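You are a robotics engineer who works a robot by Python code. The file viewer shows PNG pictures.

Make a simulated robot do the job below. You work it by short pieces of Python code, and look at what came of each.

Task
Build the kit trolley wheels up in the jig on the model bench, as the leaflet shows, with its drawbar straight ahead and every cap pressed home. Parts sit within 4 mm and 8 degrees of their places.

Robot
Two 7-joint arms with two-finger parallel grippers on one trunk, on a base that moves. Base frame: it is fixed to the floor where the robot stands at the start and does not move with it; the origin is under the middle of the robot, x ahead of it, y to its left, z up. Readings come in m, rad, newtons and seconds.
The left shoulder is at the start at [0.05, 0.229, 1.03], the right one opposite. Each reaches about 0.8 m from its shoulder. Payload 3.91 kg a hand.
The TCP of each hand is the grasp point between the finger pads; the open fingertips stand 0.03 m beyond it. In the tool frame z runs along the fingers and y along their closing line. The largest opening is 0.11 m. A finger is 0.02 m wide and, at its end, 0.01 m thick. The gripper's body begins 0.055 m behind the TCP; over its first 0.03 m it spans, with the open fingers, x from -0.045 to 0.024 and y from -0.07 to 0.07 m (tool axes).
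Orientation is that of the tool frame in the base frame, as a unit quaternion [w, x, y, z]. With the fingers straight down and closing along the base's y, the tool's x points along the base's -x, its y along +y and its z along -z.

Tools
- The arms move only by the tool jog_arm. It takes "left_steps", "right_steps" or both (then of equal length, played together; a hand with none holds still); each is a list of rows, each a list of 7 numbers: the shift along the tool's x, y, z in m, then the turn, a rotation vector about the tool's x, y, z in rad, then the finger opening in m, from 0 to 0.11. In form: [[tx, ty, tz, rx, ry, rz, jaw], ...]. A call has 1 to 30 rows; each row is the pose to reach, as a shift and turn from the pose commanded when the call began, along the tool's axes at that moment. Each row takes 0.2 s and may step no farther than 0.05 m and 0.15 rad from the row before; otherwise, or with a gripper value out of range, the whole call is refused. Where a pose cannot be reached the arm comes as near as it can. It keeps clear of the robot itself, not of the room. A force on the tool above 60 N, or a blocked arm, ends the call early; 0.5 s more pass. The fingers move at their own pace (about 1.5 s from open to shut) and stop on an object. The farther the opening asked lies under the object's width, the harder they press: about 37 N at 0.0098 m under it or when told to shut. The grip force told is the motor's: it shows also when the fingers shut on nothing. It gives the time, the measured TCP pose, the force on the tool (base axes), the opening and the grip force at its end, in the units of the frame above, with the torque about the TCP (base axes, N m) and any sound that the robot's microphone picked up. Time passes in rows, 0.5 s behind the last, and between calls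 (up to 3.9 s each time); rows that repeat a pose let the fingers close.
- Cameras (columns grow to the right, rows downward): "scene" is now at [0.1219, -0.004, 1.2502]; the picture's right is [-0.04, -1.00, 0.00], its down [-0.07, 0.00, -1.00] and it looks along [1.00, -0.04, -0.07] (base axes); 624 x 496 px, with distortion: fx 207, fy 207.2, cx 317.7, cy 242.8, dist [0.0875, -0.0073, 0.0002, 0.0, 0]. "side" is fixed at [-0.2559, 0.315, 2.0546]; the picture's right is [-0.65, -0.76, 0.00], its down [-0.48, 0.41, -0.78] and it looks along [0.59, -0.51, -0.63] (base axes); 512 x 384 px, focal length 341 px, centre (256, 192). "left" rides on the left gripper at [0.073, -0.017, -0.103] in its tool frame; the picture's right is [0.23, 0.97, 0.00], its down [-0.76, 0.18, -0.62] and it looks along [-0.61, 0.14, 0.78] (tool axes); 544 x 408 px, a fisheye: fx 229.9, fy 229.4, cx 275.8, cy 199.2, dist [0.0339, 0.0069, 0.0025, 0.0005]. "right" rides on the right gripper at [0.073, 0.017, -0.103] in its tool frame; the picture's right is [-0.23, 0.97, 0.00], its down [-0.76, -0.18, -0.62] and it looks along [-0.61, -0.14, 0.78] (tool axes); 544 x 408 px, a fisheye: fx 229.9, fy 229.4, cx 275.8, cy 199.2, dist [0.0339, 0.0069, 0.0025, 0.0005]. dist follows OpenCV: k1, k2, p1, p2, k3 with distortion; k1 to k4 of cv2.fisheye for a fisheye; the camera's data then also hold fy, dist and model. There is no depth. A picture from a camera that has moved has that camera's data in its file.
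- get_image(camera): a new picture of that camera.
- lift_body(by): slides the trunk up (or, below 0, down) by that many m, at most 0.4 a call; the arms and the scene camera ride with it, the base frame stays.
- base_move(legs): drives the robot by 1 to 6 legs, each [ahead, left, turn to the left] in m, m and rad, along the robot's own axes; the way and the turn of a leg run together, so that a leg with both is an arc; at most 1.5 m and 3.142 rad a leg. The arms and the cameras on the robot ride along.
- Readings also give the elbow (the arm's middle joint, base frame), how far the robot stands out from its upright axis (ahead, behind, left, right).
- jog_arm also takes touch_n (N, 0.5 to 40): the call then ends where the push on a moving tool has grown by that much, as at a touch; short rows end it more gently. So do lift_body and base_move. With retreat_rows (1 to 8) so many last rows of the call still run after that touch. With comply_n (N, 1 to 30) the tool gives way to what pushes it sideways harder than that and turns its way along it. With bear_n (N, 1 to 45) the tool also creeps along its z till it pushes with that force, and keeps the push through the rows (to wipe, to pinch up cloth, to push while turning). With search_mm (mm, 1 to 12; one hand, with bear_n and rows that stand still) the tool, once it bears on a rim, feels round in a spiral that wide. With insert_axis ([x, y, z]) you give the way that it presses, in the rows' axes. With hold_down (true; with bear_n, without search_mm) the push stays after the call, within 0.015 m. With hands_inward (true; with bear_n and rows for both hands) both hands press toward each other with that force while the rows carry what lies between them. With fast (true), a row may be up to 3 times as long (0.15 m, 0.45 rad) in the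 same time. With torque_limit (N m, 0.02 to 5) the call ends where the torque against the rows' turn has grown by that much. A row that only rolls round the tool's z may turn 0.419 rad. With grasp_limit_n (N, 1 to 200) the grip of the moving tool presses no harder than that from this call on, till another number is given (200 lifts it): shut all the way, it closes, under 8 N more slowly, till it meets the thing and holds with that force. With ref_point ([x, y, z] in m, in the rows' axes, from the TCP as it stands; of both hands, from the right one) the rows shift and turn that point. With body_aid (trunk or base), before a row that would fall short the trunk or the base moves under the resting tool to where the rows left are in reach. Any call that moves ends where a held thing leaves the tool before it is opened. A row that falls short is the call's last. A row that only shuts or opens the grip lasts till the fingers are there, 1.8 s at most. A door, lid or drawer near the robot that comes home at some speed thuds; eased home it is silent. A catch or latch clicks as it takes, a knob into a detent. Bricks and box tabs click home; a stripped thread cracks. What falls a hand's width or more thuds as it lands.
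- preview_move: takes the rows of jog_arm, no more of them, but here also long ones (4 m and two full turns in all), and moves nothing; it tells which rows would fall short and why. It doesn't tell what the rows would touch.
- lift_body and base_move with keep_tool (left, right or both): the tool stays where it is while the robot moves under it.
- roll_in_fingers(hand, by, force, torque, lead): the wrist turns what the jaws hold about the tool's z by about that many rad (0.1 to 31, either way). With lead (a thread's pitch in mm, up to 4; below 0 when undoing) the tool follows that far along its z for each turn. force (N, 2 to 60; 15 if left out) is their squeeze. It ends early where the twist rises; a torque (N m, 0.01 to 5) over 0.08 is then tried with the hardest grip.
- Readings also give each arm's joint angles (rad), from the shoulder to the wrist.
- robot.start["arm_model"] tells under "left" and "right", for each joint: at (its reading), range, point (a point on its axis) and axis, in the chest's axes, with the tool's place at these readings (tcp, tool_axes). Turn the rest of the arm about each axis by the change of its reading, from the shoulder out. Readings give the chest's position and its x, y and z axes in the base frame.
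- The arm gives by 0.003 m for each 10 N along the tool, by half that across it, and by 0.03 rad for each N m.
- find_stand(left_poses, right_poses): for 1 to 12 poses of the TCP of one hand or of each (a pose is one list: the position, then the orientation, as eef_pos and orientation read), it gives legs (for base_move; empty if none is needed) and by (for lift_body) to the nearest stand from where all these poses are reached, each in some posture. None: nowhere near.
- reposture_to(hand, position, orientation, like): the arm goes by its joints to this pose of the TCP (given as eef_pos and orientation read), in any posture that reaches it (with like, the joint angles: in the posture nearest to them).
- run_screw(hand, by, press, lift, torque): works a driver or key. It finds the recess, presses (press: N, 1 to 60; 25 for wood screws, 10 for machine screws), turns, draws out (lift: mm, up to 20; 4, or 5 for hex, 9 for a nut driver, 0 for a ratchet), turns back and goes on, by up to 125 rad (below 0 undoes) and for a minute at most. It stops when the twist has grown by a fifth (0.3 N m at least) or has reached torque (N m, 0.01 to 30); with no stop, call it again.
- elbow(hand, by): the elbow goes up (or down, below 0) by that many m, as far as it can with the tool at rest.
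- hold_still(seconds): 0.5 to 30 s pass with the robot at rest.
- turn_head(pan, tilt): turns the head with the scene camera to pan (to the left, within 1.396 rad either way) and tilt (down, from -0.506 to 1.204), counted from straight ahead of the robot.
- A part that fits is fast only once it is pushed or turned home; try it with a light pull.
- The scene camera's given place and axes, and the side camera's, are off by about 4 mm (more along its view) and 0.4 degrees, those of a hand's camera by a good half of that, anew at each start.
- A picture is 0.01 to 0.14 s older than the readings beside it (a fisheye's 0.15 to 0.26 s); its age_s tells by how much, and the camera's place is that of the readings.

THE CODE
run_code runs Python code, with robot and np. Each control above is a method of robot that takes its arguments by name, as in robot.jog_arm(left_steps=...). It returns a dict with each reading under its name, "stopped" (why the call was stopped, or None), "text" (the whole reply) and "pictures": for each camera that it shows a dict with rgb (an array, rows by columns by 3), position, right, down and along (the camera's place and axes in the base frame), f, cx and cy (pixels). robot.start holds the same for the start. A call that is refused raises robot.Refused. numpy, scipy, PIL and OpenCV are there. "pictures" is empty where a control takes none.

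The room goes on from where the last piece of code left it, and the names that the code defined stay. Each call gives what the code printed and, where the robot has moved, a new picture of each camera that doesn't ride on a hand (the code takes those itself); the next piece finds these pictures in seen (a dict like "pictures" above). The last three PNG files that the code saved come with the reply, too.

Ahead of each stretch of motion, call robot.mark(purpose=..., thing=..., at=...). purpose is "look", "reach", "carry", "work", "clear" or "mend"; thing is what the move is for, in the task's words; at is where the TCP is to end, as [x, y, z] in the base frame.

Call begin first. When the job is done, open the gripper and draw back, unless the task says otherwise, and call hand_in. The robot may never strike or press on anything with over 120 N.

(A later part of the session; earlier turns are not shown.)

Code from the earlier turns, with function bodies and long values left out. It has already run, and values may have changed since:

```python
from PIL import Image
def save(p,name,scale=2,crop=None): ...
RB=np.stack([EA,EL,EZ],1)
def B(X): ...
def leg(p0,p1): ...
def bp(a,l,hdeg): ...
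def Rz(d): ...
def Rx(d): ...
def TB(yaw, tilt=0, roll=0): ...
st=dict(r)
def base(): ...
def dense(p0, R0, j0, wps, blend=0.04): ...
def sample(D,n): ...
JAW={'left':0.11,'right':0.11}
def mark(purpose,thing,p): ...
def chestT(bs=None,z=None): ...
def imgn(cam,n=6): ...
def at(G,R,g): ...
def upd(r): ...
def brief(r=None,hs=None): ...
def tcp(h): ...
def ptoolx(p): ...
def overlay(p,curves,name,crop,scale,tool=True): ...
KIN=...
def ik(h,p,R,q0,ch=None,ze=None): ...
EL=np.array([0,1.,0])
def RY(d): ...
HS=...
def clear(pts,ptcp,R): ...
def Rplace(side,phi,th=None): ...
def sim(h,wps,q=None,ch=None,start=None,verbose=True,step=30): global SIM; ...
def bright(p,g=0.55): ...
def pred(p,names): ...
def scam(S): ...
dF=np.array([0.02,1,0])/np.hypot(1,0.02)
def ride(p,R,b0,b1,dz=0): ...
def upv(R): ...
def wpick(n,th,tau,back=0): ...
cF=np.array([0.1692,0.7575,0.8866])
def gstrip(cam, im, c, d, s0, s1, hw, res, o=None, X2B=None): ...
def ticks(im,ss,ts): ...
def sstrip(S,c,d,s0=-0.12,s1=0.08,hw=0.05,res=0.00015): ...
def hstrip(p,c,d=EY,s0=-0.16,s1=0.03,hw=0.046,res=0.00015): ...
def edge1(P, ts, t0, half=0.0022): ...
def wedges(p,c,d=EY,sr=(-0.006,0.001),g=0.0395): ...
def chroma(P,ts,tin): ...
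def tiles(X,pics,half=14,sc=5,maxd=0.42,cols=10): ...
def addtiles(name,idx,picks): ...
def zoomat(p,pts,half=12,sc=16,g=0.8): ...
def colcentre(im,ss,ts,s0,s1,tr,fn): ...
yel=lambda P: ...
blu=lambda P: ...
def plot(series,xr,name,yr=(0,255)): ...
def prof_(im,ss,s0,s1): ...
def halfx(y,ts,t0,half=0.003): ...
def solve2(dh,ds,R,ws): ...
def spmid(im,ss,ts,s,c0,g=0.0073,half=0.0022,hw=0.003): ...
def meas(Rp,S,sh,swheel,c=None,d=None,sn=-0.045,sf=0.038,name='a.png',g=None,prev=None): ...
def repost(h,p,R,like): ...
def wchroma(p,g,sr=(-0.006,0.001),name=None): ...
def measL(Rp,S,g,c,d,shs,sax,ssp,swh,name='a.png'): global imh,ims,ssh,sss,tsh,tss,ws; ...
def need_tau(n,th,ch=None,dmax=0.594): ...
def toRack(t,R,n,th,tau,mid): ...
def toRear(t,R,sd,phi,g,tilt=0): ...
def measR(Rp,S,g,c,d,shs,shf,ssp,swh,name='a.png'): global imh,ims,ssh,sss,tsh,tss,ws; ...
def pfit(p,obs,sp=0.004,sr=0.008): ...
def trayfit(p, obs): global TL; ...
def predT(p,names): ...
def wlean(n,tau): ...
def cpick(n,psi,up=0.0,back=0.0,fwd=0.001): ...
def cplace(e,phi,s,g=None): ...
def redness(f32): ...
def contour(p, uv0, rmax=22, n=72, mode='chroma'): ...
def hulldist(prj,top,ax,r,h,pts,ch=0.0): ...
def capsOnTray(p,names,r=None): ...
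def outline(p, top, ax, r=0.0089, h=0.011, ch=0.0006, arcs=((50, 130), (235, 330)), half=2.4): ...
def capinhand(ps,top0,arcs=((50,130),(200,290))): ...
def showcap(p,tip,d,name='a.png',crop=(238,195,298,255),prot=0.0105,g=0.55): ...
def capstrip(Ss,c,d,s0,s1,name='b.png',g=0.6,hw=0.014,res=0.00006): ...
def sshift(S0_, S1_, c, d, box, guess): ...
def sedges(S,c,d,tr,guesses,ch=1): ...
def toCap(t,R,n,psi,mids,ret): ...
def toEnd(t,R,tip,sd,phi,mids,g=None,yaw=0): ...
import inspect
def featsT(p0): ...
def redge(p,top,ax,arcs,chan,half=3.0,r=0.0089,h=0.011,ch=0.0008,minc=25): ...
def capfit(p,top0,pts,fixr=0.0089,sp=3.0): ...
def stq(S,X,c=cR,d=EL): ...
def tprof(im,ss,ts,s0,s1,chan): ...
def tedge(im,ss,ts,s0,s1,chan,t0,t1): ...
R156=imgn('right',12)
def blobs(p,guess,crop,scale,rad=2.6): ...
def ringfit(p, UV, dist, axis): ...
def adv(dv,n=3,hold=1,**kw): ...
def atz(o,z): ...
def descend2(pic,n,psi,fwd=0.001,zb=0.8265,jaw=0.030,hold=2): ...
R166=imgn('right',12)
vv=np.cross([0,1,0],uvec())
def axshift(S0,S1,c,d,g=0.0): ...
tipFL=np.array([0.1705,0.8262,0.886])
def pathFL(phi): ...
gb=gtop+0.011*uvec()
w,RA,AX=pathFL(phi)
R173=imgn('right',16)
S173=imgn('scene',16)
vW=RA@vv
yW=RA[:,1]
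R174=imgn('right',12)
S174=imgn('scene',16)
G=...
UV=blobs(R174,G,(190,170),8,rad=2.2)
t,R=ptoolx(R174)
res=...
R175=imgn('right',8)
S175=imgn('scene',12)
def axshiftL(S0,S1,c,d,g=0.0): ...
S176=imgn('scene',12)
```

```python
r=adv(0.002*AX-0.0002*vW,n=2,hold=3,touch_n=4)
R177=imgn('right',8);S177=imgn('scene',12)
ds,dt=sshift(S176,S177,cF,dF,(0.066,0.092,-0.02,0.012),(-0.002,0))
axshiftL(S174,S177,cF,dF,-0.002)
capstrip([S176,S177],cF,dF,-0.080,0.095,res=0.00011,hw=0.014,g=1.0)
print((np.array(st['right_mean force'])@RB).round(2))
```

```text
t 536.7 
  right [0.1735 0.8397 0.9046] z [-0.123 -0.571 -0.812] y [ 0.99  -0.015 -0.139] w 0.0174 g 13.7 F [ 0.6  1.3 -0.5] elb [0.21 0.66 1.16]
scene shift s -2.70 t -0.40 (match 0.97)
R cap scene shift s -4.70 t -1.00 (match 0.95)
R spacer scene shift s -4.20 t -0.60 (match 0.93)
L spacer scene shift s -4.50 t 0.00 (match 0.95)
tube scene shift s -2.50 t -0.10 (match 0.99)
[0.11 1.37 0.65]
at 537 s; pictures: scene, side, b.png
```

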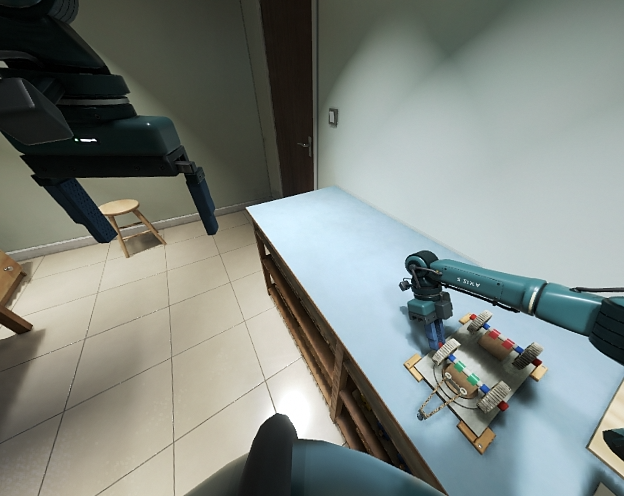

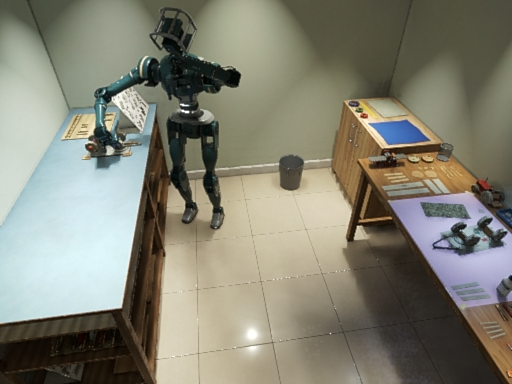

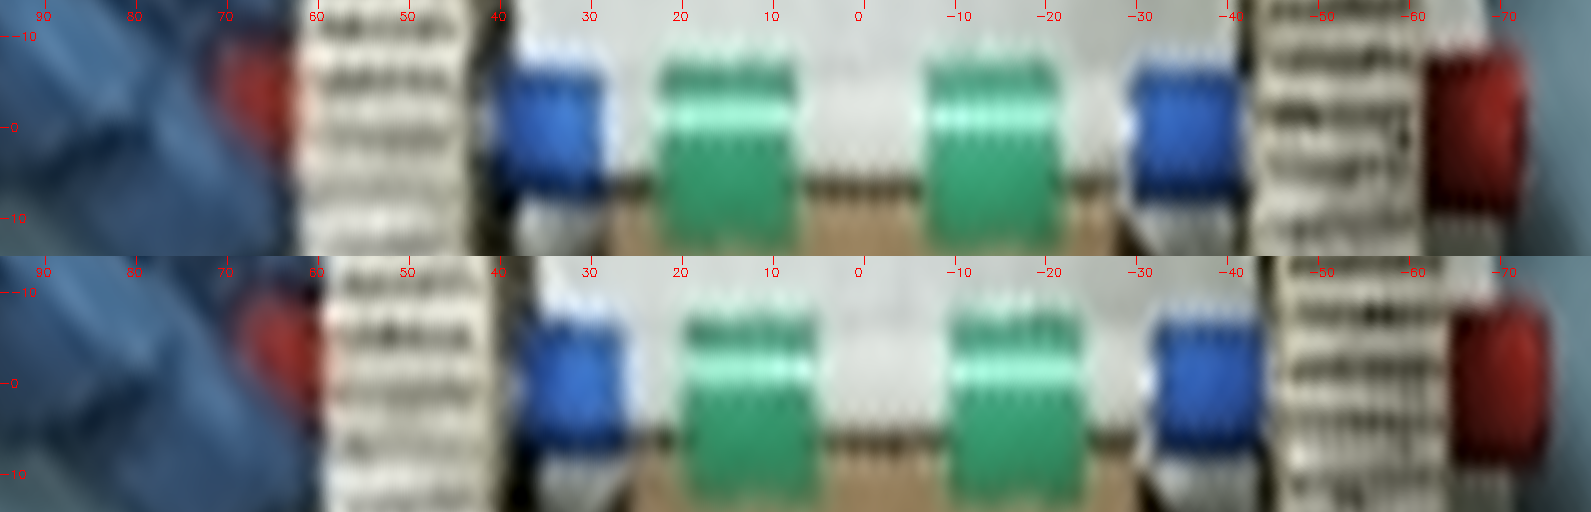

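```python
r=adv(0.0016*AX+0.0002*vW,n=3,hold=3,touch_n=3)
R178=imgn('right',8);S178=imgn('scene',12)
ds,dt=sshift(S177,S178,cF,dF,(0.063,0.089,-0.02,0.012),(-0.0015,0))
axshiftL(S174,S178,cF,dF,-0.004)
capstrip([S177,S178],cF,dF,-0.085,0.090,res=0.00011,hw=0.014,g=1.0)
print((np.array(st['right_mean force'])@RB).round(2))
save(R178['sh'][::-1,::-1],'a.png',3,(20,140,524,408))
```

```text
t 538.1 
  right [0.173  0.8389 0.9049] z [-0.122 -0.571 -0.812] y [ 0.99  -0.014 -0.139] w 0.0174 g 13.9 F [-0.1  3.  -0.1] elb [0.21 0.67 1.16]
scene shift s -0.10 t 0.40 (match 0.98)
R cap scene shift s -5.30 t -0.50 (match 0.94)
R spacer scene shift s -5.00 t -0.20 (match 0.90)
L spacer scene shift s -4.90 t 0.40 (match 0.95)
tube scene shift s -2.90 t 0.00 (match 0.98)
[0.77 2.04 0.46]
at 538 s; pictures: scene, side, b.png, a.png
```

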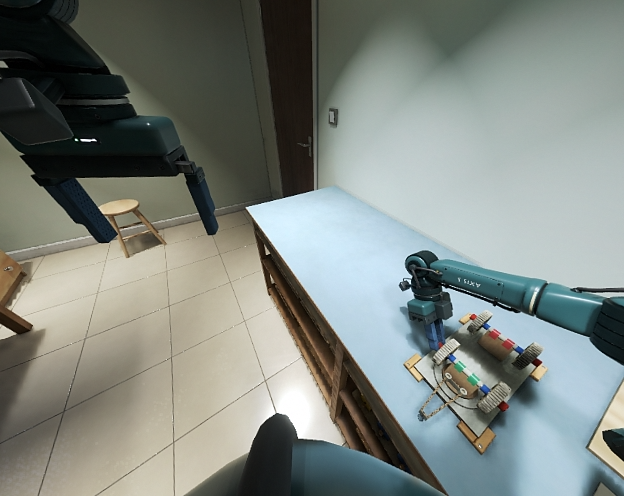

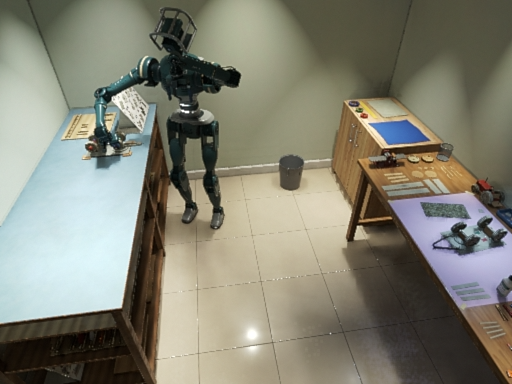

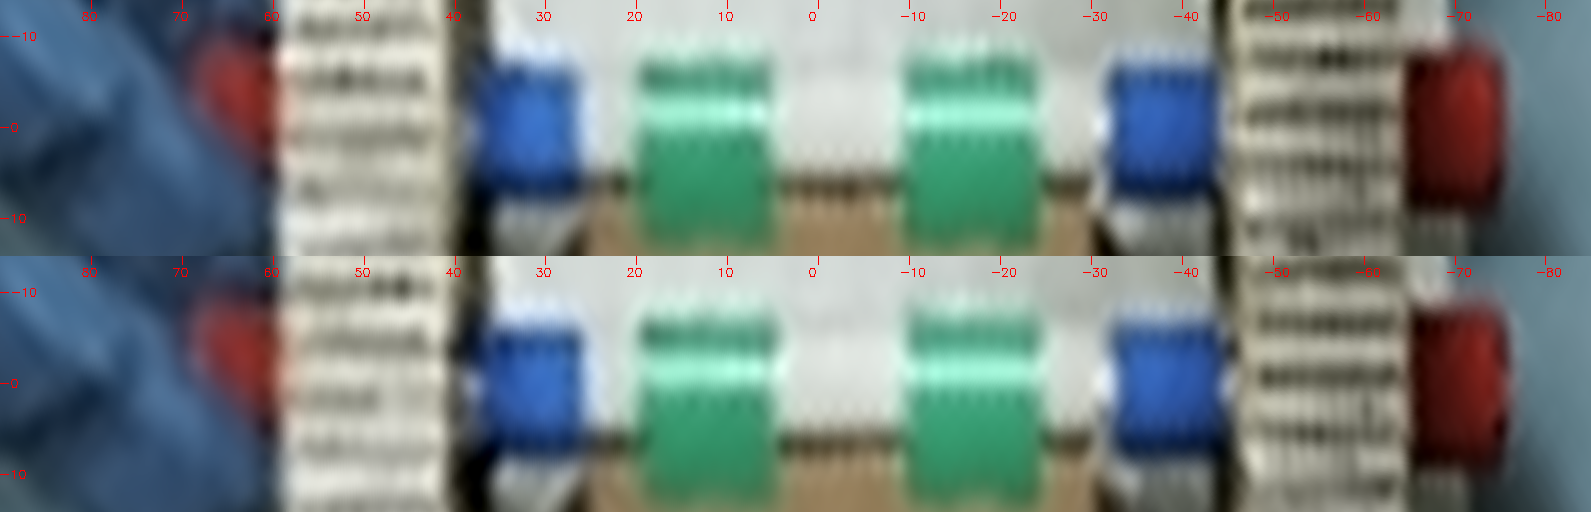

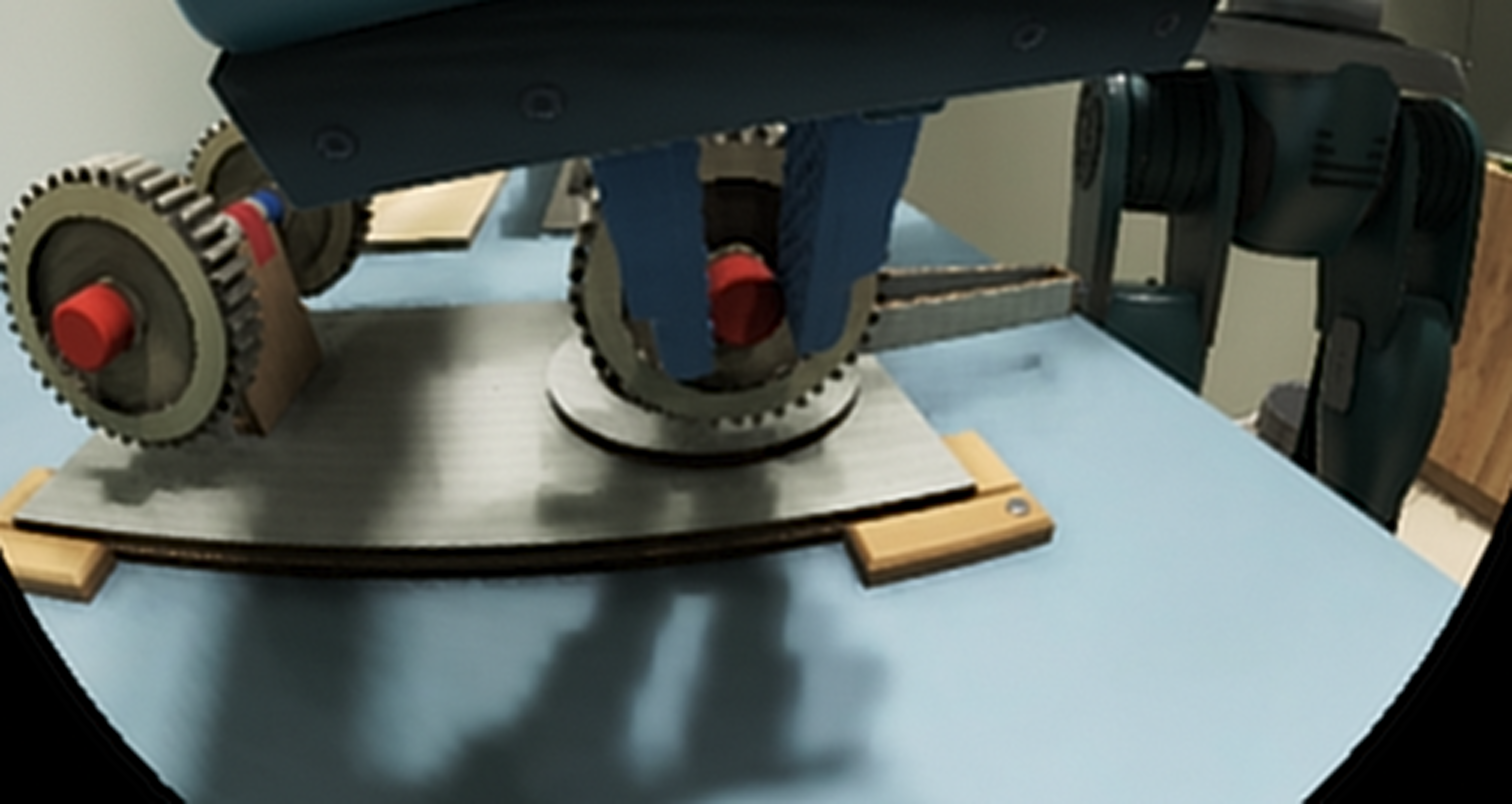

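```python
mark('clear','red cap',tcp('right')[0]-0.002*AX)
d_=RA.T@(-0.002*AX)
r=upd(robot.jog_arm(right_steps=[list(d_*0.25)+[0,0,0,0.027],list(d_*0.6)+[0,0,0,0.027],list(d_)+[0,0,0,0.027]]));JAW['right']=0.027;brief(r)
R179=imgn('right',8);S179=imgn('scene',12)
axshiftL(S174,S179,cF,dF,-0.003)
capstrip([S178,S179],cF,dF,-0.085,0.090,res=0.00011,hw=0.014,g=1.0)
save(R179['sh'][::-1,::-1],'a.png',8,(190,170,330,290))
print(tcp('left'),st['left_joint angles'])
```

```text
t 539.3 
  right [0.1737 0.8394 0.9049] z [-0.122 -0.571 -0.812] y [ 0.99  -0.015 -0.138] w 0.027 g 0.0 F [ 0.4  0.3 -0.8] elb [0.21 0.67 1.16]
R cap scene shift s -4.80 t -1.10 (match 0.95)
R spacer scene shift s -4.60 t -0.70 (match 0.91)
L spacer scene shift s -4.60 t 0.20 (match 0.96)
tube scene shift s -2.50 t -0.30 (match 0.98)
(array([-0.2949,  1.0567,  1.298 ]), array([[-0.3933, -0.9194,  0.0002],
       [-0.9194,  0.3933, -0.0021],
       [ 0.0019, -0.001 , -1.    ]])) [1.979, 0.693, -1.363, 1.813, 2.018, -1.929, 1.239]
at 539 s; pictures: scene, side, b.png, a.png
```

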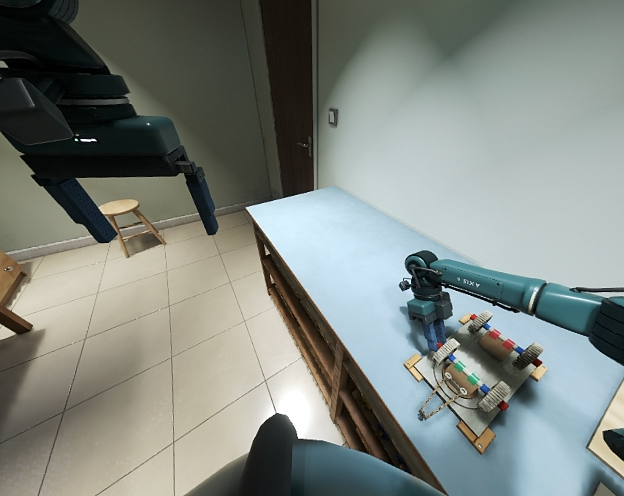

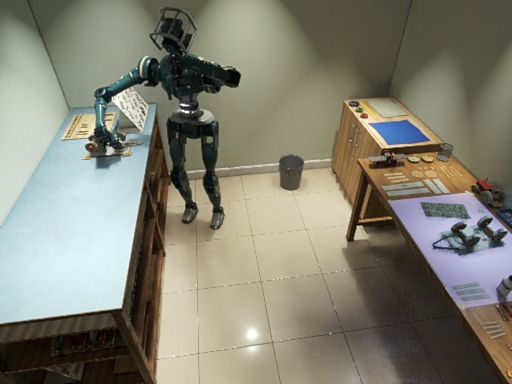

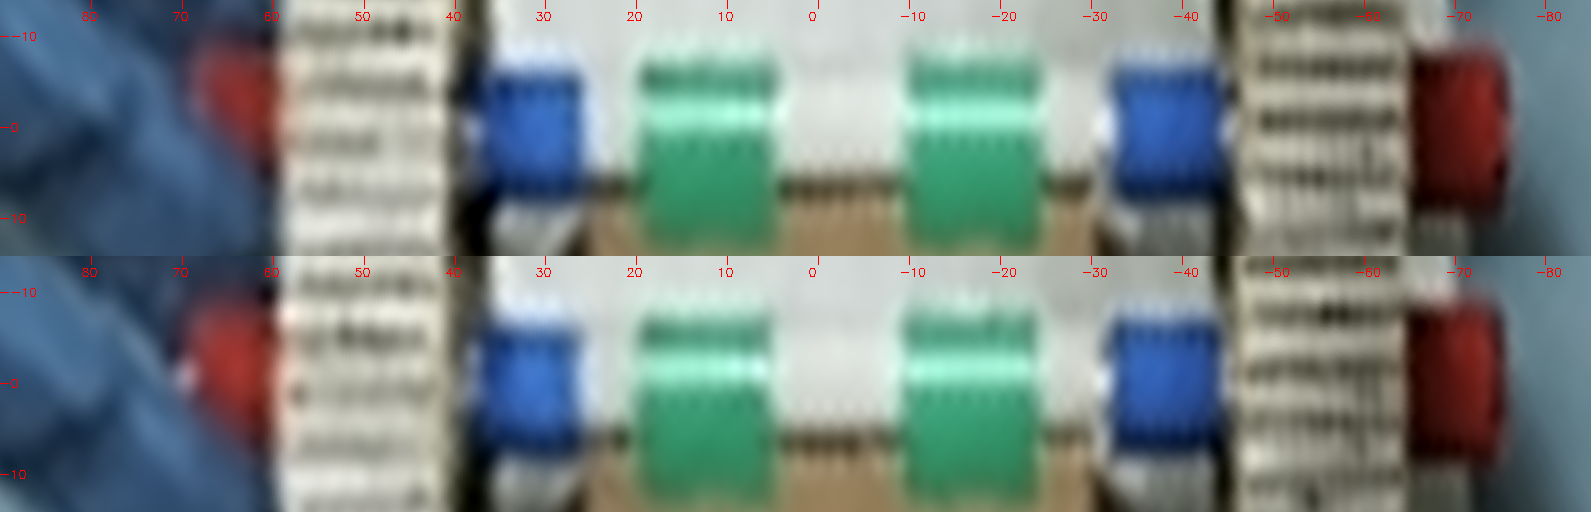

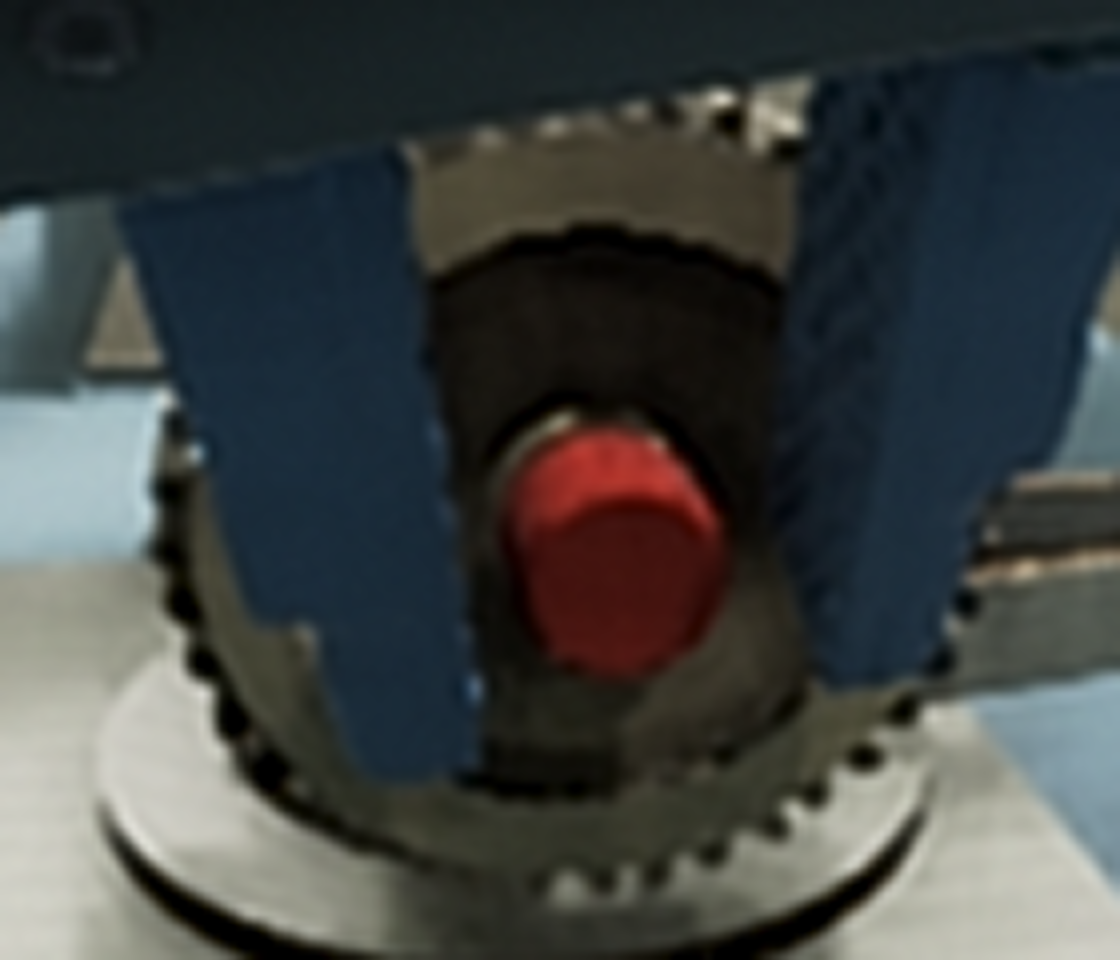

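```python
print(base(),chestT()[0],HS.round(3),KIN['left'][5],KIN['left'][6],KIN['right'][5],KIN['right'][6])
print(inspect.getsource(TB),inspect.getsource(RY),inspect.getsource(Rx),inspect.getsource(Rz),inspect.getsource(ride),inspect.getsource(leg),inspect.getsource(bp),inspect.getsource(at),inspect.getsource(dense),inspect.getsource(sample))
print(st['stands out'],st['trunk travel left (down, up)'],st['head pan, tilt'])
```

```text
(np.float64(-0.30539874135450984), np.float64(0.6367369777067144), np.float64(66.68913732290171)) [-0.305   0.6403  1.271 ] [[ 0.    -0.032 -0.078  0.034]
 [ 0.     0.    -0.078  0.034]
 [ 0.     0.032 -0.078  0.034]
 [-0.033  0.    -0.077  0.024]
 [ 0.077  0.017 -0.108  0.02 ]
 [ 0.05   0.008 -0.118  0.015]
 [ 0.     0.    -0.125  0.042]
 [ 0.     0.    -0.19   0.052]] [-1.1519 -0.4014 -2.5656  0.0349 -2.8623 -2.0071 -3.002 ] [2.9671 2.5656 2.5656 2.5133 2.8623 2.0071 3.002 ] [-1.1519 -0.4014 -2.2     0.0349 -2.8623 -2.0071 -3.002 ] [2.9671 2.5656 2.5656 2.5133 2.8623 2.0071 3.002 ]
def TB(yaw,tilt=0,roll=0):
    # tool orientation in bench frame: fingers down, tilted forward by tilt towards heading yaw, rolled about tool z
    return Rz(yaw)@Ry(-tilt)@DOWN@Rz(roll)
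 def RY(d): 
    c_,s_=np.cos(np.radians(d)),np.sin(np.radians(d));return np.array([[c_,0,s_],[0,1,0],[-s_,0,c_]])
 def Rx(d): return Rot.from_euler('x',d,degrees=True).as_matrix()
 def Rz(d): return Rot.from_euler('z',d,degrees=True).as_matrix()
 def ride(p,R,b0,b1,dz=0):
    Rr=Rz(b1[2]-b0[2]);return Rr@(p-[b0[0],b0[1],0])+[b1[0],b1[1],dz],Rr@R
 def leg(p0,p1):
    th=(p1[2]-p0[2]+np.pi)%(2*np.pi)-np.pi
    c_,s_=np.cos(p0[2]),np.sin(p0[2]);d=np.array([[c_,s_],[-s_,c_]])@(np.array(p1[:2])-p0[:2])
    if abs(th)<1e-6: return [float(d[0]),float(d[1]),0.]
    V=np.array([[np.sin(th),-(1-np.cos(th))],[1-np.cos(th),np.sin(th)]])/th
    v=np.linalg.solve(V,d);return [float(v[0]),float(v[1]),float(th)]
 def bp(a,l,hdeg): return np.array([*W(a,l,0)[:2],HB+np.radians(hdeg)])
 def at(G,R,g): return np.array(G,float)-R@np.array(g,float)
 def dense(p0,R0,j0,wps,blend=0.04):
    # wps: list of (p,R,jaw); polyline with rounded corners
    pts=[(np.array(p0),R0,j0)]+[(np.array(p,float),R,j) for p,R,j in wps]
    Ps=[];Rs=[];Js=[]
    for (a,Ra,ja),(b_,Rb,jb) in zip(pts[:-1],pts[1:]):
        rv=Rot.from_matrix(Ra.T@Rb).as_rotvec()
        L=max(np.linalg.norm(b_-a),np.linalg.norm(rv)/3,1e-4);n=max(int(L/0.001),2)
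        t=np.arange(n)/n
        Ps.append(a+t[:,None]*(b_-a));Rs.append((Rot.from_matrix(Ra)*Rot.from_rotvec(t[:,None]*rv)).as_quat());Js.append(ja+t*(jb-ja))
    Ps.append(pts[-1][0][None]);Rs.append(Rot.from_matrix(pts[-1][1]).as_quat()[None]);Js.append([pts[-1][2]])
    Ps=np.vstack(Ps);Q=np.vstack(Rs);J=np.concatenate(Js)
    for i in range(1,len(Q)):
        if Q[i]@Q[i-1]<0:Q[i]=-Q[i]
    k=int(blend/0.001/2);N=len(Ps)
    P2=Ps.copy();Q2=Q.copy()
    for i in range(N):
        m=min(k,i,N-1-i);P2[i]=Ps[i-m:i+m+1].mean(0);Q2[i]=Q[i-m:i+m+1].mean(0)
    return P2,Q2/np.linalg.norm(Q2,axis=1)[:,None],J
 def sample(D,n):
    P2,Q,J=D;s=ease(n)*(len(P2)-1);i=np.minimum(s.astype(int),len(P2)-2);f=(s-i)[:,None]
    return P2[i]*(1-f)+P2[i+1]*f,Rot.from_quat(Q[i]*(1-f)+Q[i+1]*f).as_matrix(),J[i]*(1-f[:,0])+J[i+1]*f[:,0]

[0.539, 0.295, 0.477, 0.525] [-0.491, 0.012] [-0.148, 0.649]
at 539 s; pictures: none, as the robot has not moved
```

```python
import itertools,time
def Rp(sd,th,phi,sg): return RY(phi)@TB(90*sd,th,sg)
FT_=np.array([0,0,0.03])
CAPS={('right','F'):np.array([0.168,0.6835,0.886]),('right','R'):np.array([0.3296,0.686,0.886]),('left','F'):np.array([0.1705,0.8245,0.886]),('left','R'):np.array([0.3296,0.828,0.886])}
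def gpt(R,sd):
    # middle of the closed fingertips' edge that leads along the push
    u=R.T@(sd*EL);return np.array([0.01*np.sign(u[0]) if abs(u[0])>abs(u[1]) else 0,0.01*np.sign(u[1]) if abs(u[1])>abs(u[0]) else 0,0.03])
def ppose(h,e,th,phi,sg,off=0.0):
    sd=1 if h=='right' else -1;R=Rp(sd,th,phi,sg);return at(CAPS[h,e]-sd*off*EL,R,gpt(R,sd)),R
def stat(h,p,R,bs,z,seeds):
    ch=chestT(bs,z);best=(-1,);lo,hi=KIN[h][5:]
    S=ch[0]+ch[1]@[0.05,-0.229 if h=='right' else 0.229,0]
    if np.linalg.norm(p+R@[0,0,-0.19]-S)>0.60: return best
    for q in seeds:
        q,e,pts=ik(h,p,R,np.array(q,float),ch);q,e,pts=ik(h,p,R,q,ch)
        if e>0.002: continue
        c_=clear(pts,p,R);c_['obj']+=0.02;mg=min(np.minimum(q-lo,hi-q).min(),q[3]-0.45,abs(q[5])-0.1);sc=min(min(c_.values()),0.06,0.1*mg+0.005)
        if sc>best[0]: best=(round(float(sc),3),min(c_,key=c_.get),float(min(c_.values())),round(float(mg),2),q.round(2),pts[3].round(2))
    return best
t0=time.time()
sR=[[1.2,1.2,-1.8,1.3,-0.5,0.9,1.5],[1.2,1.0,-1.6,1.3,-1.6,1.3,1.0]]
sL=[st['left_joint angles'],[1.6,0.9,-1.4,1.3,2.0,-1.3,1.0],[1.6,0.9,-1.4,1.3,1.5,-1.0,2.0]]
res={}
for bs in [(-0.305,l,hd) for l in (0.72,0.78,0.84) for hd in (0,12,25)]:
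  for z in (1.27,1.2):
    out={}
    for h,seeds in (('right',sR),('left',sL)):
        best=(-2,)
        for th,phi,sg in itertools.product((15,30),(-30,-10),(0,90 if h=='left' else -90)):
            a_=stat(h,*ppose(h,'R',th,phi,sg),bs,z,seeds)
            if a_[0]<=best[0]: continue
            b_=stat(h,*ppose(h,'F',th,phi,sg),bs,z,seeds);sc=min(a_[0],b_[0])
            if sc>best[0]: best=(sc,th,phi,sg,a_,b_)
        out[h]=best
    res[bs,z]=out;print(bs,z,[(h,out[h][:4],out[h][4][1:4],out[h][5][1:4]) for h in out])
print(time.time()-t0)
```

```text
(-0.305, 0.72, 0) 1.27 [('right', (0.003, 15, -10, -90), ('leaf', 0.003, 0.21), ('leaf', 0.03, 0.56)), ('left', (0.057, 15, -30, 0), ('obj', 0.06, 0.55), ('obj', 0.056999999999999995, 0.6))]
(-0.305, 0.72, 0) 1.2 [('right', (-0.007, 15, -10, 0), ('leaf', -0.001, 0.15), ('leaf', -0.007, 0.04)), ('left', (0.057, 30, -30, 0), ('obj', 0.07, 0.55), ('obj', 0.067, 0.52))]
(-0.305, 0.72, 12) 1.27 [('right', (0.014, 15, -10, -90), ('leaf', 0.014, 0.25), ('leaf', 0.03, 0.56)), ('left', (0.048, 15, -30, 0), ('obj', 0.06, 0.43), ('obj', 0.056999999999999995, 0.67))]
(-0.305, 0.72, 12) 1.2 [('right', (0.002, 15, -10, -90), ('leaf', 0.002, 0.29), ('leaf', 0.03, 0.55)), ('left', (0.057, 15, -30, 0), ('obj', 0.06, 0.6), ('obj', 0.056999999999999995, 0.66))]
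(-0.305, 0.72, 25) 1.27 [('right', (0.025, 15, -10, -90), ('leaf', 0.025, 0.21), ('leaf', 0.03, 0.47)), ('left', (-1, 15, -30, 0), (), ('obj', 0.056999999999999995, 0.59))]
(-0.305, 0.72, 25) 1.2 [('right', (0.01, 15, -10, -90), ('leaf', 0.01, 0.27), ('leaf', 0.03, 0.36)), ('left', (0.014, 15, -30, 0), ('obj', 0.06, 0.09), ('obj', 0.056999999999999995, 0.64))]
(-0.305, 0.78, 0) 1.27 [('right', (0.007, 15, -10, -90), ('leaf', 0.007, 0.32), ('leaf', 0.03, 0.58)), ('left', (0.057, 15, -30, 0), ('obj', 0.06, 0.57), ('obj', 0.056999999999999995, 0.65))]
(-0.305, 0.78, 0) 1.2 [('right', (-0.007, 15, -10, 0), ('leaf', 0.001, 0.16), ('leaf', -0.007, 0.05)), ('left', (0.059, 30, -30, 0), ('obj', 0.07, 0.54), ('obj', 0.067, 0.55))]
(-0.305, 0.78, 12) 1.27 [('right', (0.013, 15, -10, -90), ('leaf', 0.013, 0.27), ('leaf', 0.03, 0.57)), ('left', (0.039, 15, -30, 0), ('obj', 0.06, 0.34), ('obj', 0.056999999999999995, 0.64))]
(-0.305, 0.78, 12) 1.2 [('right', (-0.001, 15, -10, -90), ('leaf', -0.001, 0.31), ('leaf', 0.03, 0.5)), ('left', (0.051, 15, -30, 0), ('obj', 0.06, 0.46), ('obj', 0.056999999999999995, 0.72))]
(-0.305, 0.78, 25) 1.27 [('right', (0.021, 15, -10, -90), ('leaf', 0.021, 0.25), ('leaf', 0.03, 0.44)), ('left', (-1, 15, -30, 0), (), ('obj', 0.056999999999999995, 0.44))]
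(-0.305, 0.78, 25) 1.2 [('right', (0.004, 15, -10, -90), ('leaf', 0.004, 0.3), ('leaf', 0.03, 0.27)), ('left', (-1, 15, -30, 0), (), ('obj', 0.056999999999999995, 0.47))]
(-0.305, 0.84, 0) 1.27 [('right', (0.011, 15, -10, -90), ('leaf', 0.011, 0.34), ('leaf', 0.03, 0.59)), ('left', (0.057, 15, -30, 0), ('obj', 0.06, 0.58), ('obj', 0.056999999999999995, 0.62))]
(-0.305, 0.84, 0) 1.2 [('right', (-0.004, 15, -30, 0), ('leaf', -0.004, 0.0), ('leaf', 0.009, 0.26)), ('left', (0.058, 30, -30, 0), ('obj', 0.07, 0.53), ('obj', 0.067, 0.61))]
(-0.305, 0.84, 12) 1.27 [('right', (0.013, 15, -10, -90), ('leaf', 0.013, 0.31), ('leaf', 0.03, 0.58)), ('left', (0.021, 15, -30, 0), ('obj', 0.06, 0.16), ('obj', 0.056999999999999995, 0.52))]
(-0.305, 0.84, 12) 1.2 [('right', (-0.003, 15, -10, -90), ('leaf', -0.003, 0.34), ('leaf', 0.03, 0.28)), ('left', (0.041, 30, -30, 0), ('obj', 0.07, 0.36), ('obj', 0.067, 0.56))]
(-0.305, 0.84, 25) 1.27 [('right', (0.019, 15, -10, -90), ('leaf', 0.019, 0.29), ('leaf', 0.03, 0.44)), ('left', (-1, 15, -30, 0), (), ('obj', 0.056999999999999995, 0.26))]
(-0.305, 0.84, 25) 1.2 [('right', (-0.001, 15, -10, -90), ('leaf', -0.001, 0.34), ('leaf', 0.03, 0.32)), ('left', (-1, 15, -30, 0), (), ('obj', 0.056999999999999995, 0.3))]
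9.30625057220459
at 539 s; pictures: none, as the robot has not moved
```

```python
t0=time.time()
sR=[[1.2,1.2,-1.8,1.3,-0.5,0.9,1.5],[1.2,1.0,-1.6,1.3,-1.6,1.3,1.0],[1.2,1.0,-1.6,1.3,-1.6,1.3,-1.0]]
for bs in [(-0.305,l,hd) for l in (0.70,0.76,0.82) for hd in (5,15,22)]:
  z=1.27;lst=[]
  for th,phi,sg in itertools.product((0,7),(-25,-12,0),(0,-90,180)):
    a_=stat('right',*ppose('right','R',th,phi,sg),bs,z,sR)
    if a_[0]<0.015: continue
    b_=stat('right',*ppose('right','F',th,phi,sg),bs,z,sR);lst.append((min(a_[0],b_[0]),th,phi,sg,a_,b_))
  lst.sort(key=lambda x:-x[0])
  l_=max((stat('left',*ppose('left','R',th,phi,0),bs,z,sL)[:4]+(th,phi) for th in (15,30) for phi in (-30,-45)),key=lambda x:x[0])
  print(bs,'left',l_)
  for x in lst[:3]: print('    ',x[:4],x[4][1:],x[5][1:4])
print(time.time()-t0)
```

```text
(-0.305, 0.7, 5) left (0.06, 'obj', 0.06, 0.55, 15, -30)
     (0.024, 0, -25, 180) ('leaf', 0.024, 0.2, array([ 1.43,  0.19, -2.  ,  1.07,  1.2 , -0.91,  2.8 ]), array([0.07, 0.46, 1.22])) ('obj', 0.052000000000000005, 0.42)
     (0.024, 0, -12, 180) ('leaf', 0.024, 0.31, array([ 1.31,  0.1 , -1.69,  0.76, -1.81,  1.14, -0.74]), array([0.06, 0.49, 1.19])) ('obj', 0.055999999999999994, 0.52)
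     (0.022, 0, -12, -90) ('leaf', 0.022, 0.31, array([ 1.29,  0.1 , -1.63,  0.76, -1.86,  1.16,  0.82]), array([0.06, 0.49, 1.18])) ('leaf', 0.055, 0.62)
(-0.305, 0.7, 15) left (0.039, 'obj', 0.06, 0.34, 15, -30)
     (0.027, 0, 0, 180) ('leaf', 0.027, 0.3, array([ 1.3 ,  0.3 , -1.62,  0.75, -1.66,  1.3 , -0.84]), array([0.1 , 0.5 , 1.19])) ('leaf', 0.035, 0.48)
     (0.026, 0, 0, -90) ('leaf', 0.026, 0.3, array([ 1.29,  0.3 , -1.59,  0.75, -1.68,  1.31,  0.73]), array([0.1 , 0.5 , 1.19])) ('leaf', 0.034, 0.54)
     (0.023, 7, 0, -90) ('leaf', 0.034, 0.25, array([ 1.42,  0.35, -1.95,  0.82, -1.27,  1.08,  0.68]), array([0.11, 0.48, 1.22])) ('leaf', 0.023, 0.57)
(-0.305, 0.7, 22) left (0.028, 'obj', 0.047, 0.23, 15, -45)
     (0.029, 0, 0, 180) ('leaf', 0.029, 0.55, array([ 1.29,  0.54, -1.62,  1.  , -1.67,  1.28, -0.72]), array([0.13, 0.47, 1.19])) ('leaf', 0.031, 0.48)
     (0.027, 0, 0, -90) ('leaf', 0.027, 0.54, array([ 1.28,  0.54, -1.59,  0.99, -1.69,  1.29,  0.85]), array([0.13, 0.47, 1.19])) ('leaf', 0.029, 0.54)
     (0.021, 0, -12, 180) ('leaf', 0.021, 0.48, array([ 1.32,  0.64, -1.72,  1.27, -1.88,  1.13, -0.46]), array([0.12, 0.44, 1.2 ])) ('leaf', 0.05, 0.52)
(-0.305, 0.76, 5) left (0.06, 'obj', 0.06, 0.56, 15, -30)
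     (0.026, 0, -12, 180) ('leaf', 0.026, 0.48, array([ 1.32,  0.28, -1.7 ,  0.93, -1.81,  1.12, -0.75]), array([0.06, 0.49, 1.19])) ('obj', 0.055999999999999994, 0.52)
     (0.024, 0, -12, -90) ('leaf', 0.024, 0.48, array([ 1.29,  0.29, -1.63,  0.93, -1.86,  1.15,  0.81]), array([0.06, 0.49, 1.18])) ('leaf', 0.055, 0.63)
     (0.024, 7, -12, -90) ('leaf', 0.024, 0.2, array([ 1.45,  0.31, -2.  ,  0.96, -1.45,  0.88,  0.74]), array([0.07, 0.48, 1.23])) ('leaf', 0.042, 0.52)
(-0.305, 0.76, 15) left (0.037, 'obj', 0.047, 0.32, 15, -45)
     (0.03, 0, 0, 180) ('leaf', 0.03, 0.46, array([ 1.3 ,  0.47, -1.62,  0.91, -1.66,  1.29, -0.86]), array([0.1 , 0.5 , 1.19])) ('leaf', 0.043, 0.48)
     (0.03, 7, 0, -90) ('leaf', 0.037, 0.26, array([ 1.43,  0.51, -1.94,  0.94, -1.3 ,  1.07,  0.63]), array([0.1 , 0.49, 1.22])) ('leaf', 0.03, 0.57)
     (0.028, 0, 0, -90) ('leaf', 0.028, 0.46, array([ 1.29,  0.47, -1.59,  0.91, -1.68,  1.3 ,  0.71]), array([0.1 , 0.5 , 1.19])) ('leaf', 0.042, 0.54)
(-0.305, 0.76, 22) left (0.027, 'obj', 0.047, 0.22, 15, -45)
     (0.032, 0, 0, 180) ('leaf', 0.032, 0.58, array([ 1.28,  0.71, -1.62,  1.11, -1.67,  1.26, -0.76]), array([0.12, 0.48, 1.2 ])) ('leaf', 0.04, 0.48)
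     (0.03, 0, 0, -90) ('leaf', 0.03, 0.61, array([ 1.27,  0.71, -1.59,  1.11, -1.68,  1.28,  0.81]), array([0.12, 0.48, 1.2 ])) ('leaf', 0.039, 0.54)
     (0.028, 7, 0, -90) ('leaf', 0.043, 0.24, array([ 1.45,  0.74, -1.96,  1.13, -1.34,  1.03,  0.72]), array([0.12, 0.48, 1.23])) ('leaf', 0.028, 0.57)
(-0.305, 0.82, 5) left (0.054, 'obj', 0.06, 0.49, 15, -30)
     (0.033, 0, -12, 180) ('leaf', 0.033, 0.51, array([ 1.32,  0.44, -1.69,  1.02, -1.8 ,  1.1 , -0.81]), array([0.05, 0.51, 1.19])) ('obj', 0.055999999999999994, 0.53)
     (0.03, 0, -12, -90) ('leaf', 0.03, 0.57, array([ 1.28,  0.44, -1.62,  1.02, -1.85,  1.13,  0.75]), array([0.05, 0.51, 1.19])) ('leaf', 0.055, 0.5)
     (0.028, 0, -25, 180) ('leaf', 0.028, 0.38, array([ 1.35,  0.54, -1.82,  1.28, -2.08,  0.92, -0.48]), array([0.04, 0.48, 1.2 ])) ('obj', 0.052000000000000005, 0.39)
(-0.305, 0.82, 15) left (0.031, 'obj', 0.047, 0.26, 15, -45)
     (0.035, 0, 0, 180) ('leaf', 0.035, 0.54, array([ 1.29,  0.62, -1.61,  0.99, -1.65,  1.27, -0.92]), array([0.09, 0.52, 1.2 ])) ('leaf', 0.05, 0.49)
     (0.034, 0, 0, -90) ('leaf', 0.034, 0.54, array([ 1.28,  0.62, -1.59,  0.99, -1.67,  1.28,  0.65]), array([0.09, 0.52, 1.19])) ('leaf', 0.05, 0.54)
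     (0.031, 7, 0, -90) ('leaf', 0.04, 0.26, array([ 1.43,  0.65, -1.94,  1.  , -1.3 ,  1.07,  0.55]), array([0.09, 0.51, 1.23])) ('leaf', 0.039, 0.57)
(-0.305, 0.82, 22) left (0.009, 'obj', 0.047, 0.04, 15, -45)
     (0.035, 0, 0, 180) ('leaf', 0.035, 0.59, array([ 1.27,  0.84, -1.61,  1.17, -1.65,  1.24, -0.84]), array([0.1, 0.5, 1.2])) ('leaf', 0.049, 0.49)
     (0.034, 0, 0, -90) ('leaf', 0.034, 0.61, array([ 1.25,  0.84, -1.59,  1.17, -1.67,  1.26,  0.72]), array([0.1, 0.5, 1.2])) ('leaf', 0.049, 0.54)
     (0.031, 7, 0, -90) ('leaf', 0.043, 0.26, array([ 1.44,  0.87, -1.94,  1.17, -1.35,  1.03,  0.62]), array([0.11, 0.5 , 1.24])) ('leaf', 0.038, 0.57)
8.715473890304565
at 539 s; pictures: none, as the robot has not moved
```

```python
print(robot.start.get('stands out'),robot.start.get('chest position'))
def simkeep(q,p,R,b0,b1,z,h='right',n=20):
    mn={};em=0;mg=9;lo,hi=KIN[h][5:]
    for k in np.linspace(0,1,n):
        bs=np.array(b0)+k*(np.array(b1)-b0);q,e,pts=ik(h,p,R,q,chestT(bs,z));em=max(em,e);mg=min(mg,np.minimum(q-lo,hi-q).min())
        for n_,v in clear(pts,p,R).items(): mn[n_]=min(mn.get(n_,9),float(v))
    print('keep err %.4f margin %.2f'%(em,mg),mn,q.round(2),pts[3].round(2));return q
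b0=np.array(base());z=chestT()[0][2]
t,R=tcp('right');tl,Rl=tcp('left')
for b1 in ((-0.305,0.80,10),(-0.305,0.80,15),(-0.305,0.84,10)):
  for thR,phR in ((4,0),(4,-8)):
    print(b1,thR,phR);ch=chestT(b1,z)
    pF,RF=ppose('right','F',thR,phR,180,0.008);pR,RR_=ppose('right','R',thR,phR,180,0.008)
    hov=np.array([0.21,0.70,1.02])
    w1=[(t-0.018*AX+0.012*upv(RA),R),(t-0.02*AX+[0,0,0.09],Rplace(-1,5,65)),(hov,RF)]
    q1=sim('right',w1);q2=simkeep(q1,hov,RF,b0,np.array(b1),z)
    w2=[(pF+[0,0,0.06],RF),(pF,RF)];q3=sim('right',w2,q=q2,ch=ch,start=(hov,RF))
    w3=[(pF-0.004*EL+[0.01,0,0.0],RF),(pR-0.004*EL,RR_),(pR,RR_),(pR+[0,0,0.1],RR_)];q4=sim('right',w3,q=q3,ch=ch,start=(pF,RF))
```

```text
[0.432, 0.295, 0.469, 0.467] [-0.0013, 0.0006, 1.0305]
(-0.305, 0.8, 10) 4 0
right err 0.0000 {'leaf': 0.074, 'wall': 0.299, 'back': 0.4, 'bench': 0.11, 'obj': 0.055} margin 0.11 dq 0.16 q4 1.38 q6 1.09 q [ 0.94  1.93 -1.32  2.23 -1.61  1.09 -0.08] elb [0.17 0.41 1.33]
keep err 0.0000 margin 0.29 {'leaf': 0.08, 'wall': 0.28, 'back': 0.414, 'bench': 0.244, 'obj': 0.143} [ 1.19  0.72 -1.23  1.65 -1.81  1.61 -0.52] [0.04 0.44 1.19]
right err 0.0000 {'leaf': 0.038, 'wall': 0.281, 'back': 0.418, 'bench': 0.139, 'obj': 0.049} margin 0.41 dq 0.06 q4 1.67 q6 1.38 q [ 0.97  0.84 -1.31  1.74 -1.95  1.38 -0.52] elb [0.01 0.4  1.15]
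right err 0.0000 {'leaf': 0.001, 'wall': 0.288, 'back': 0.294, 'bench': 0.139, 'obj': 0.049} margin 0.45 dq 0.20 q4 0.86 q6 1.37 q [ 1.3   0.52 -1.24  1.   -1.81  1.56 -0.95] elb [0.07 0.49 1.2 ]
(-0.305, 0.8, 10) 4 -8
right err 0.0000 {'leaf': 0.074, 'wall': 0.298, 'back': 0.399, 'bench': 0.111, 'obj': 0.055} margin 0.11 dq 0.16 q4 1.38 q6 1.09 q [ 0.94  1.94 -1.34  2.32 -1.82  1.09  0.08] elb [0.17 0.41 1.33]
keep err 0.0000 margin 0.20 {'leaf': 0.085, 'wall': 0.276, 'back': 0.425, 'bench': 0.239, 'obj': 0.138} [ 1.17  0.76 -1.25  1.77 -1.94  1.54 -0.45] [0.04 0.43 1.18]
right err 0.0000 {'leaf': 0.048, 'wall': 0.27, 'back': 0.429, 'bench': 0.134, 'obj': 0.045} margin 0.47 dq 0.06 q4 1.79 q6 1.31 q [ 0.95  0.88 -1.34  1.86 -2.11  1.31 -0.42] elb [-0.    0.39  1.15]
right err 0.0000 {'leaf': 0.001, 'wall': 0.276, 'back': 0.31, 'bench': 0.134, 'obj': 0.046} margin 0.55 dq 0.17 q4 1.09 q6 1.27 q [ 1.26  0.61 -1.25  1.21 -1.9   1.46 -0.85] elb [0.06 0.47 1.2 ]
(-0.305, 0.8, 15) 4 0
right err 0.0000 {'leaf': 0.074, 'wall': 0.299, 'back': 0.4, 'bench': 0.11, 'obj': 0.055} margin 0.11 dq 0.16 q4 1.38 q6 1.09 q [ 0.94  1.93 -1.32  2.23 -1.61  1.09 -0.08] elb [0.17 0.41 1.33]
keep err 0.0000 margin 0.29 {'leaf': 0.082, 'wall': 0.282, 'back': 0.414, 'bench': 0.244, 'obj': 0.143} [ 1.16  0.85 -1.21  1.75 -1.8   1.59 -0.48] [0.06 0.43 1.19]
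right err 0.0000 {'leaf': 0.036, 'wall': 0.276, 'back': 0.418, 'bench': 0.139, 'obj': 0.049} margin 0.43 dq 0.06 q4 1.76 q6 1.35 q [ 0.93  0.97 -1.3   1.82 -1.94  1.35 -0.48] elb [0.02 0.4  1.16]
right err 0.0000 {'leaf': -0.0, 'wall': 0.282, 'back': 0.294, 'bench': 0.139, 'obj': 0.049} margin 0.45 dq 0.18 q4 1.02 q6 1.34 q [ 1.26  0.68 -1.22  1.14 -1.8   1.56 -0.89] elb [0.08 0.48 1.2 ]
(-0.305, 0.8, 15) 4 -8
right err 0.0000 {'leaf': 0.074, 'wall': 0.298, 'back': 0.399, 'bench': 0.111, 'obj': 0.055} margin 0.11 dq 0.16 q4 1.38 q6 1.09 q [ 0.94  1.94 -1.34  2.32 -1.82  1.09  0.08] elb [0.17 0.41 1.33]
keep err 0.0000 margin 0.20 {'leaf': 0.085, 'wall': 0.278, 'back': 0.425, 'bench': 0.239, 'obj': 0.138} [ 1.14  0.9  -1.22  1.86 -1.93  1.53 -0.41] [0.05 0.42 1.19]
right err 0.0000 {'leaf': 0.048, 'wall': 0.265, 'back': 0.429, 'bench': 0.134, 'obj': 0.045} margin 0.49 dq 0.06 q4 1.87 q6 1.28 q [ 0.91  1.01 -1.32  1.93 -2.11  1.28 -0.37] elb [0.01 0.39 1.16]
right err 0.0000 {'leaf': -0.001, 'wall': 0.271, 'back': 0.31, 'bench': 0.134, 'obj': 0.046} margin 0.55 dq 0.16 q4 1.22 q6 1.26 q [ 1.23  0.76 -1.23  1.33 -1.88  1.46 -0.8 ] elb [0.07 0.46 1.2 ]
(-0.305, 0.84, 10) 4 0
right err 0.0000 {'leaf': 0.074, 'wall': 0.299, 'back': 0.4, 'bench': 0.11, 'obj': 0.055} margin 0.11 dq 0.16 q4 1.38 q6 1.09 q [ 0.94  1.93 -1.32  2.23 -1.61  1.09 -0.08] elb [0.17 0.41 1.33]
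keep err 0.0000 margin 0.29 {'leaf': 0.085, 'wall': 0.283, 'back': 0.414, 'bench': 0.244, 'obj': 0.143} [ 1.17  0.82 -1.21  1.69 -1.79  1.6  -0.59] [0.03 0.45 1.19]
right err 0.0000 {'leaf': 0.044, 'wall': 0.296, 'back': 0.418, 'bench': 0.139, 'obj': 0.049} margin 0.42 dq 0.06 q4 1.71 q6 1.35 q [ 0.95  0.94 -1.29  1.76 -1.93  1.35 -0.6 ] elb [-0.01  0.42  1.16]
right err 0.0000 {'leaf': 0.007, 'wall': 0.303, 'back': 0.294, 'bench': 0.139, 'obj': 0.049} margin 0.45 dq 0.20 q4 0.89 q6 1.35 q [ 1.28  0.6  -1.23  1.03 -1.8   1.56 -1.01] elb [0.07 0.51 1.2 ]
(-0.305, 0.84, 10) 4 -8
right err 0.0000 {'leaf': 0.074, 'wall': 0.298, 'back': 0.399, 'bench': 0.111, 'obj': 0.055} margin 0.11 dq 0.16 q4 1.38 q6 1.09 q [ 0.94  1.94 -1.34  2.32 -1.82  1.09  0.08] elb [0.17 0.41 1.33]
keep err 0.0000 margin 0.20 {'leaf': 0.085, 'wall': 0.279, 'back': 0.425, 'bench': 0.239, 'obj': 0.138} [ 1.15  0.87 -1.22  1.8  -1.91  1.52 -0.52] [0.02 0.44 1.19]
right err 0.0000 {'leaf': 0.048, 'wall': 0.283, 'back': 0.429, 'bench': 0.134, 'obj': 0.045} margin 0.50 dq 0.06 q4 1.82 q6 1.27 q [ 0.92  0.99 -1.32  1.88 -2.08  1.27 -0.5 ] elb [-0.02  0.4   1.16]
right err 0.0000 {'leaf': 0.006, 'wall': 0.29, 'back': 0.31, 'bench': 0.134, 'obj': 0.046} margin 0.55 dq 0.17 q4 1.12 q6 1.26 q [ 1.25  0.7  -1.23  1.24 -1.88  1.45 -0.91] elb [0.05 0.48 1.2 ]
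at 539 s; pictures: none, as the robot has not moved
```

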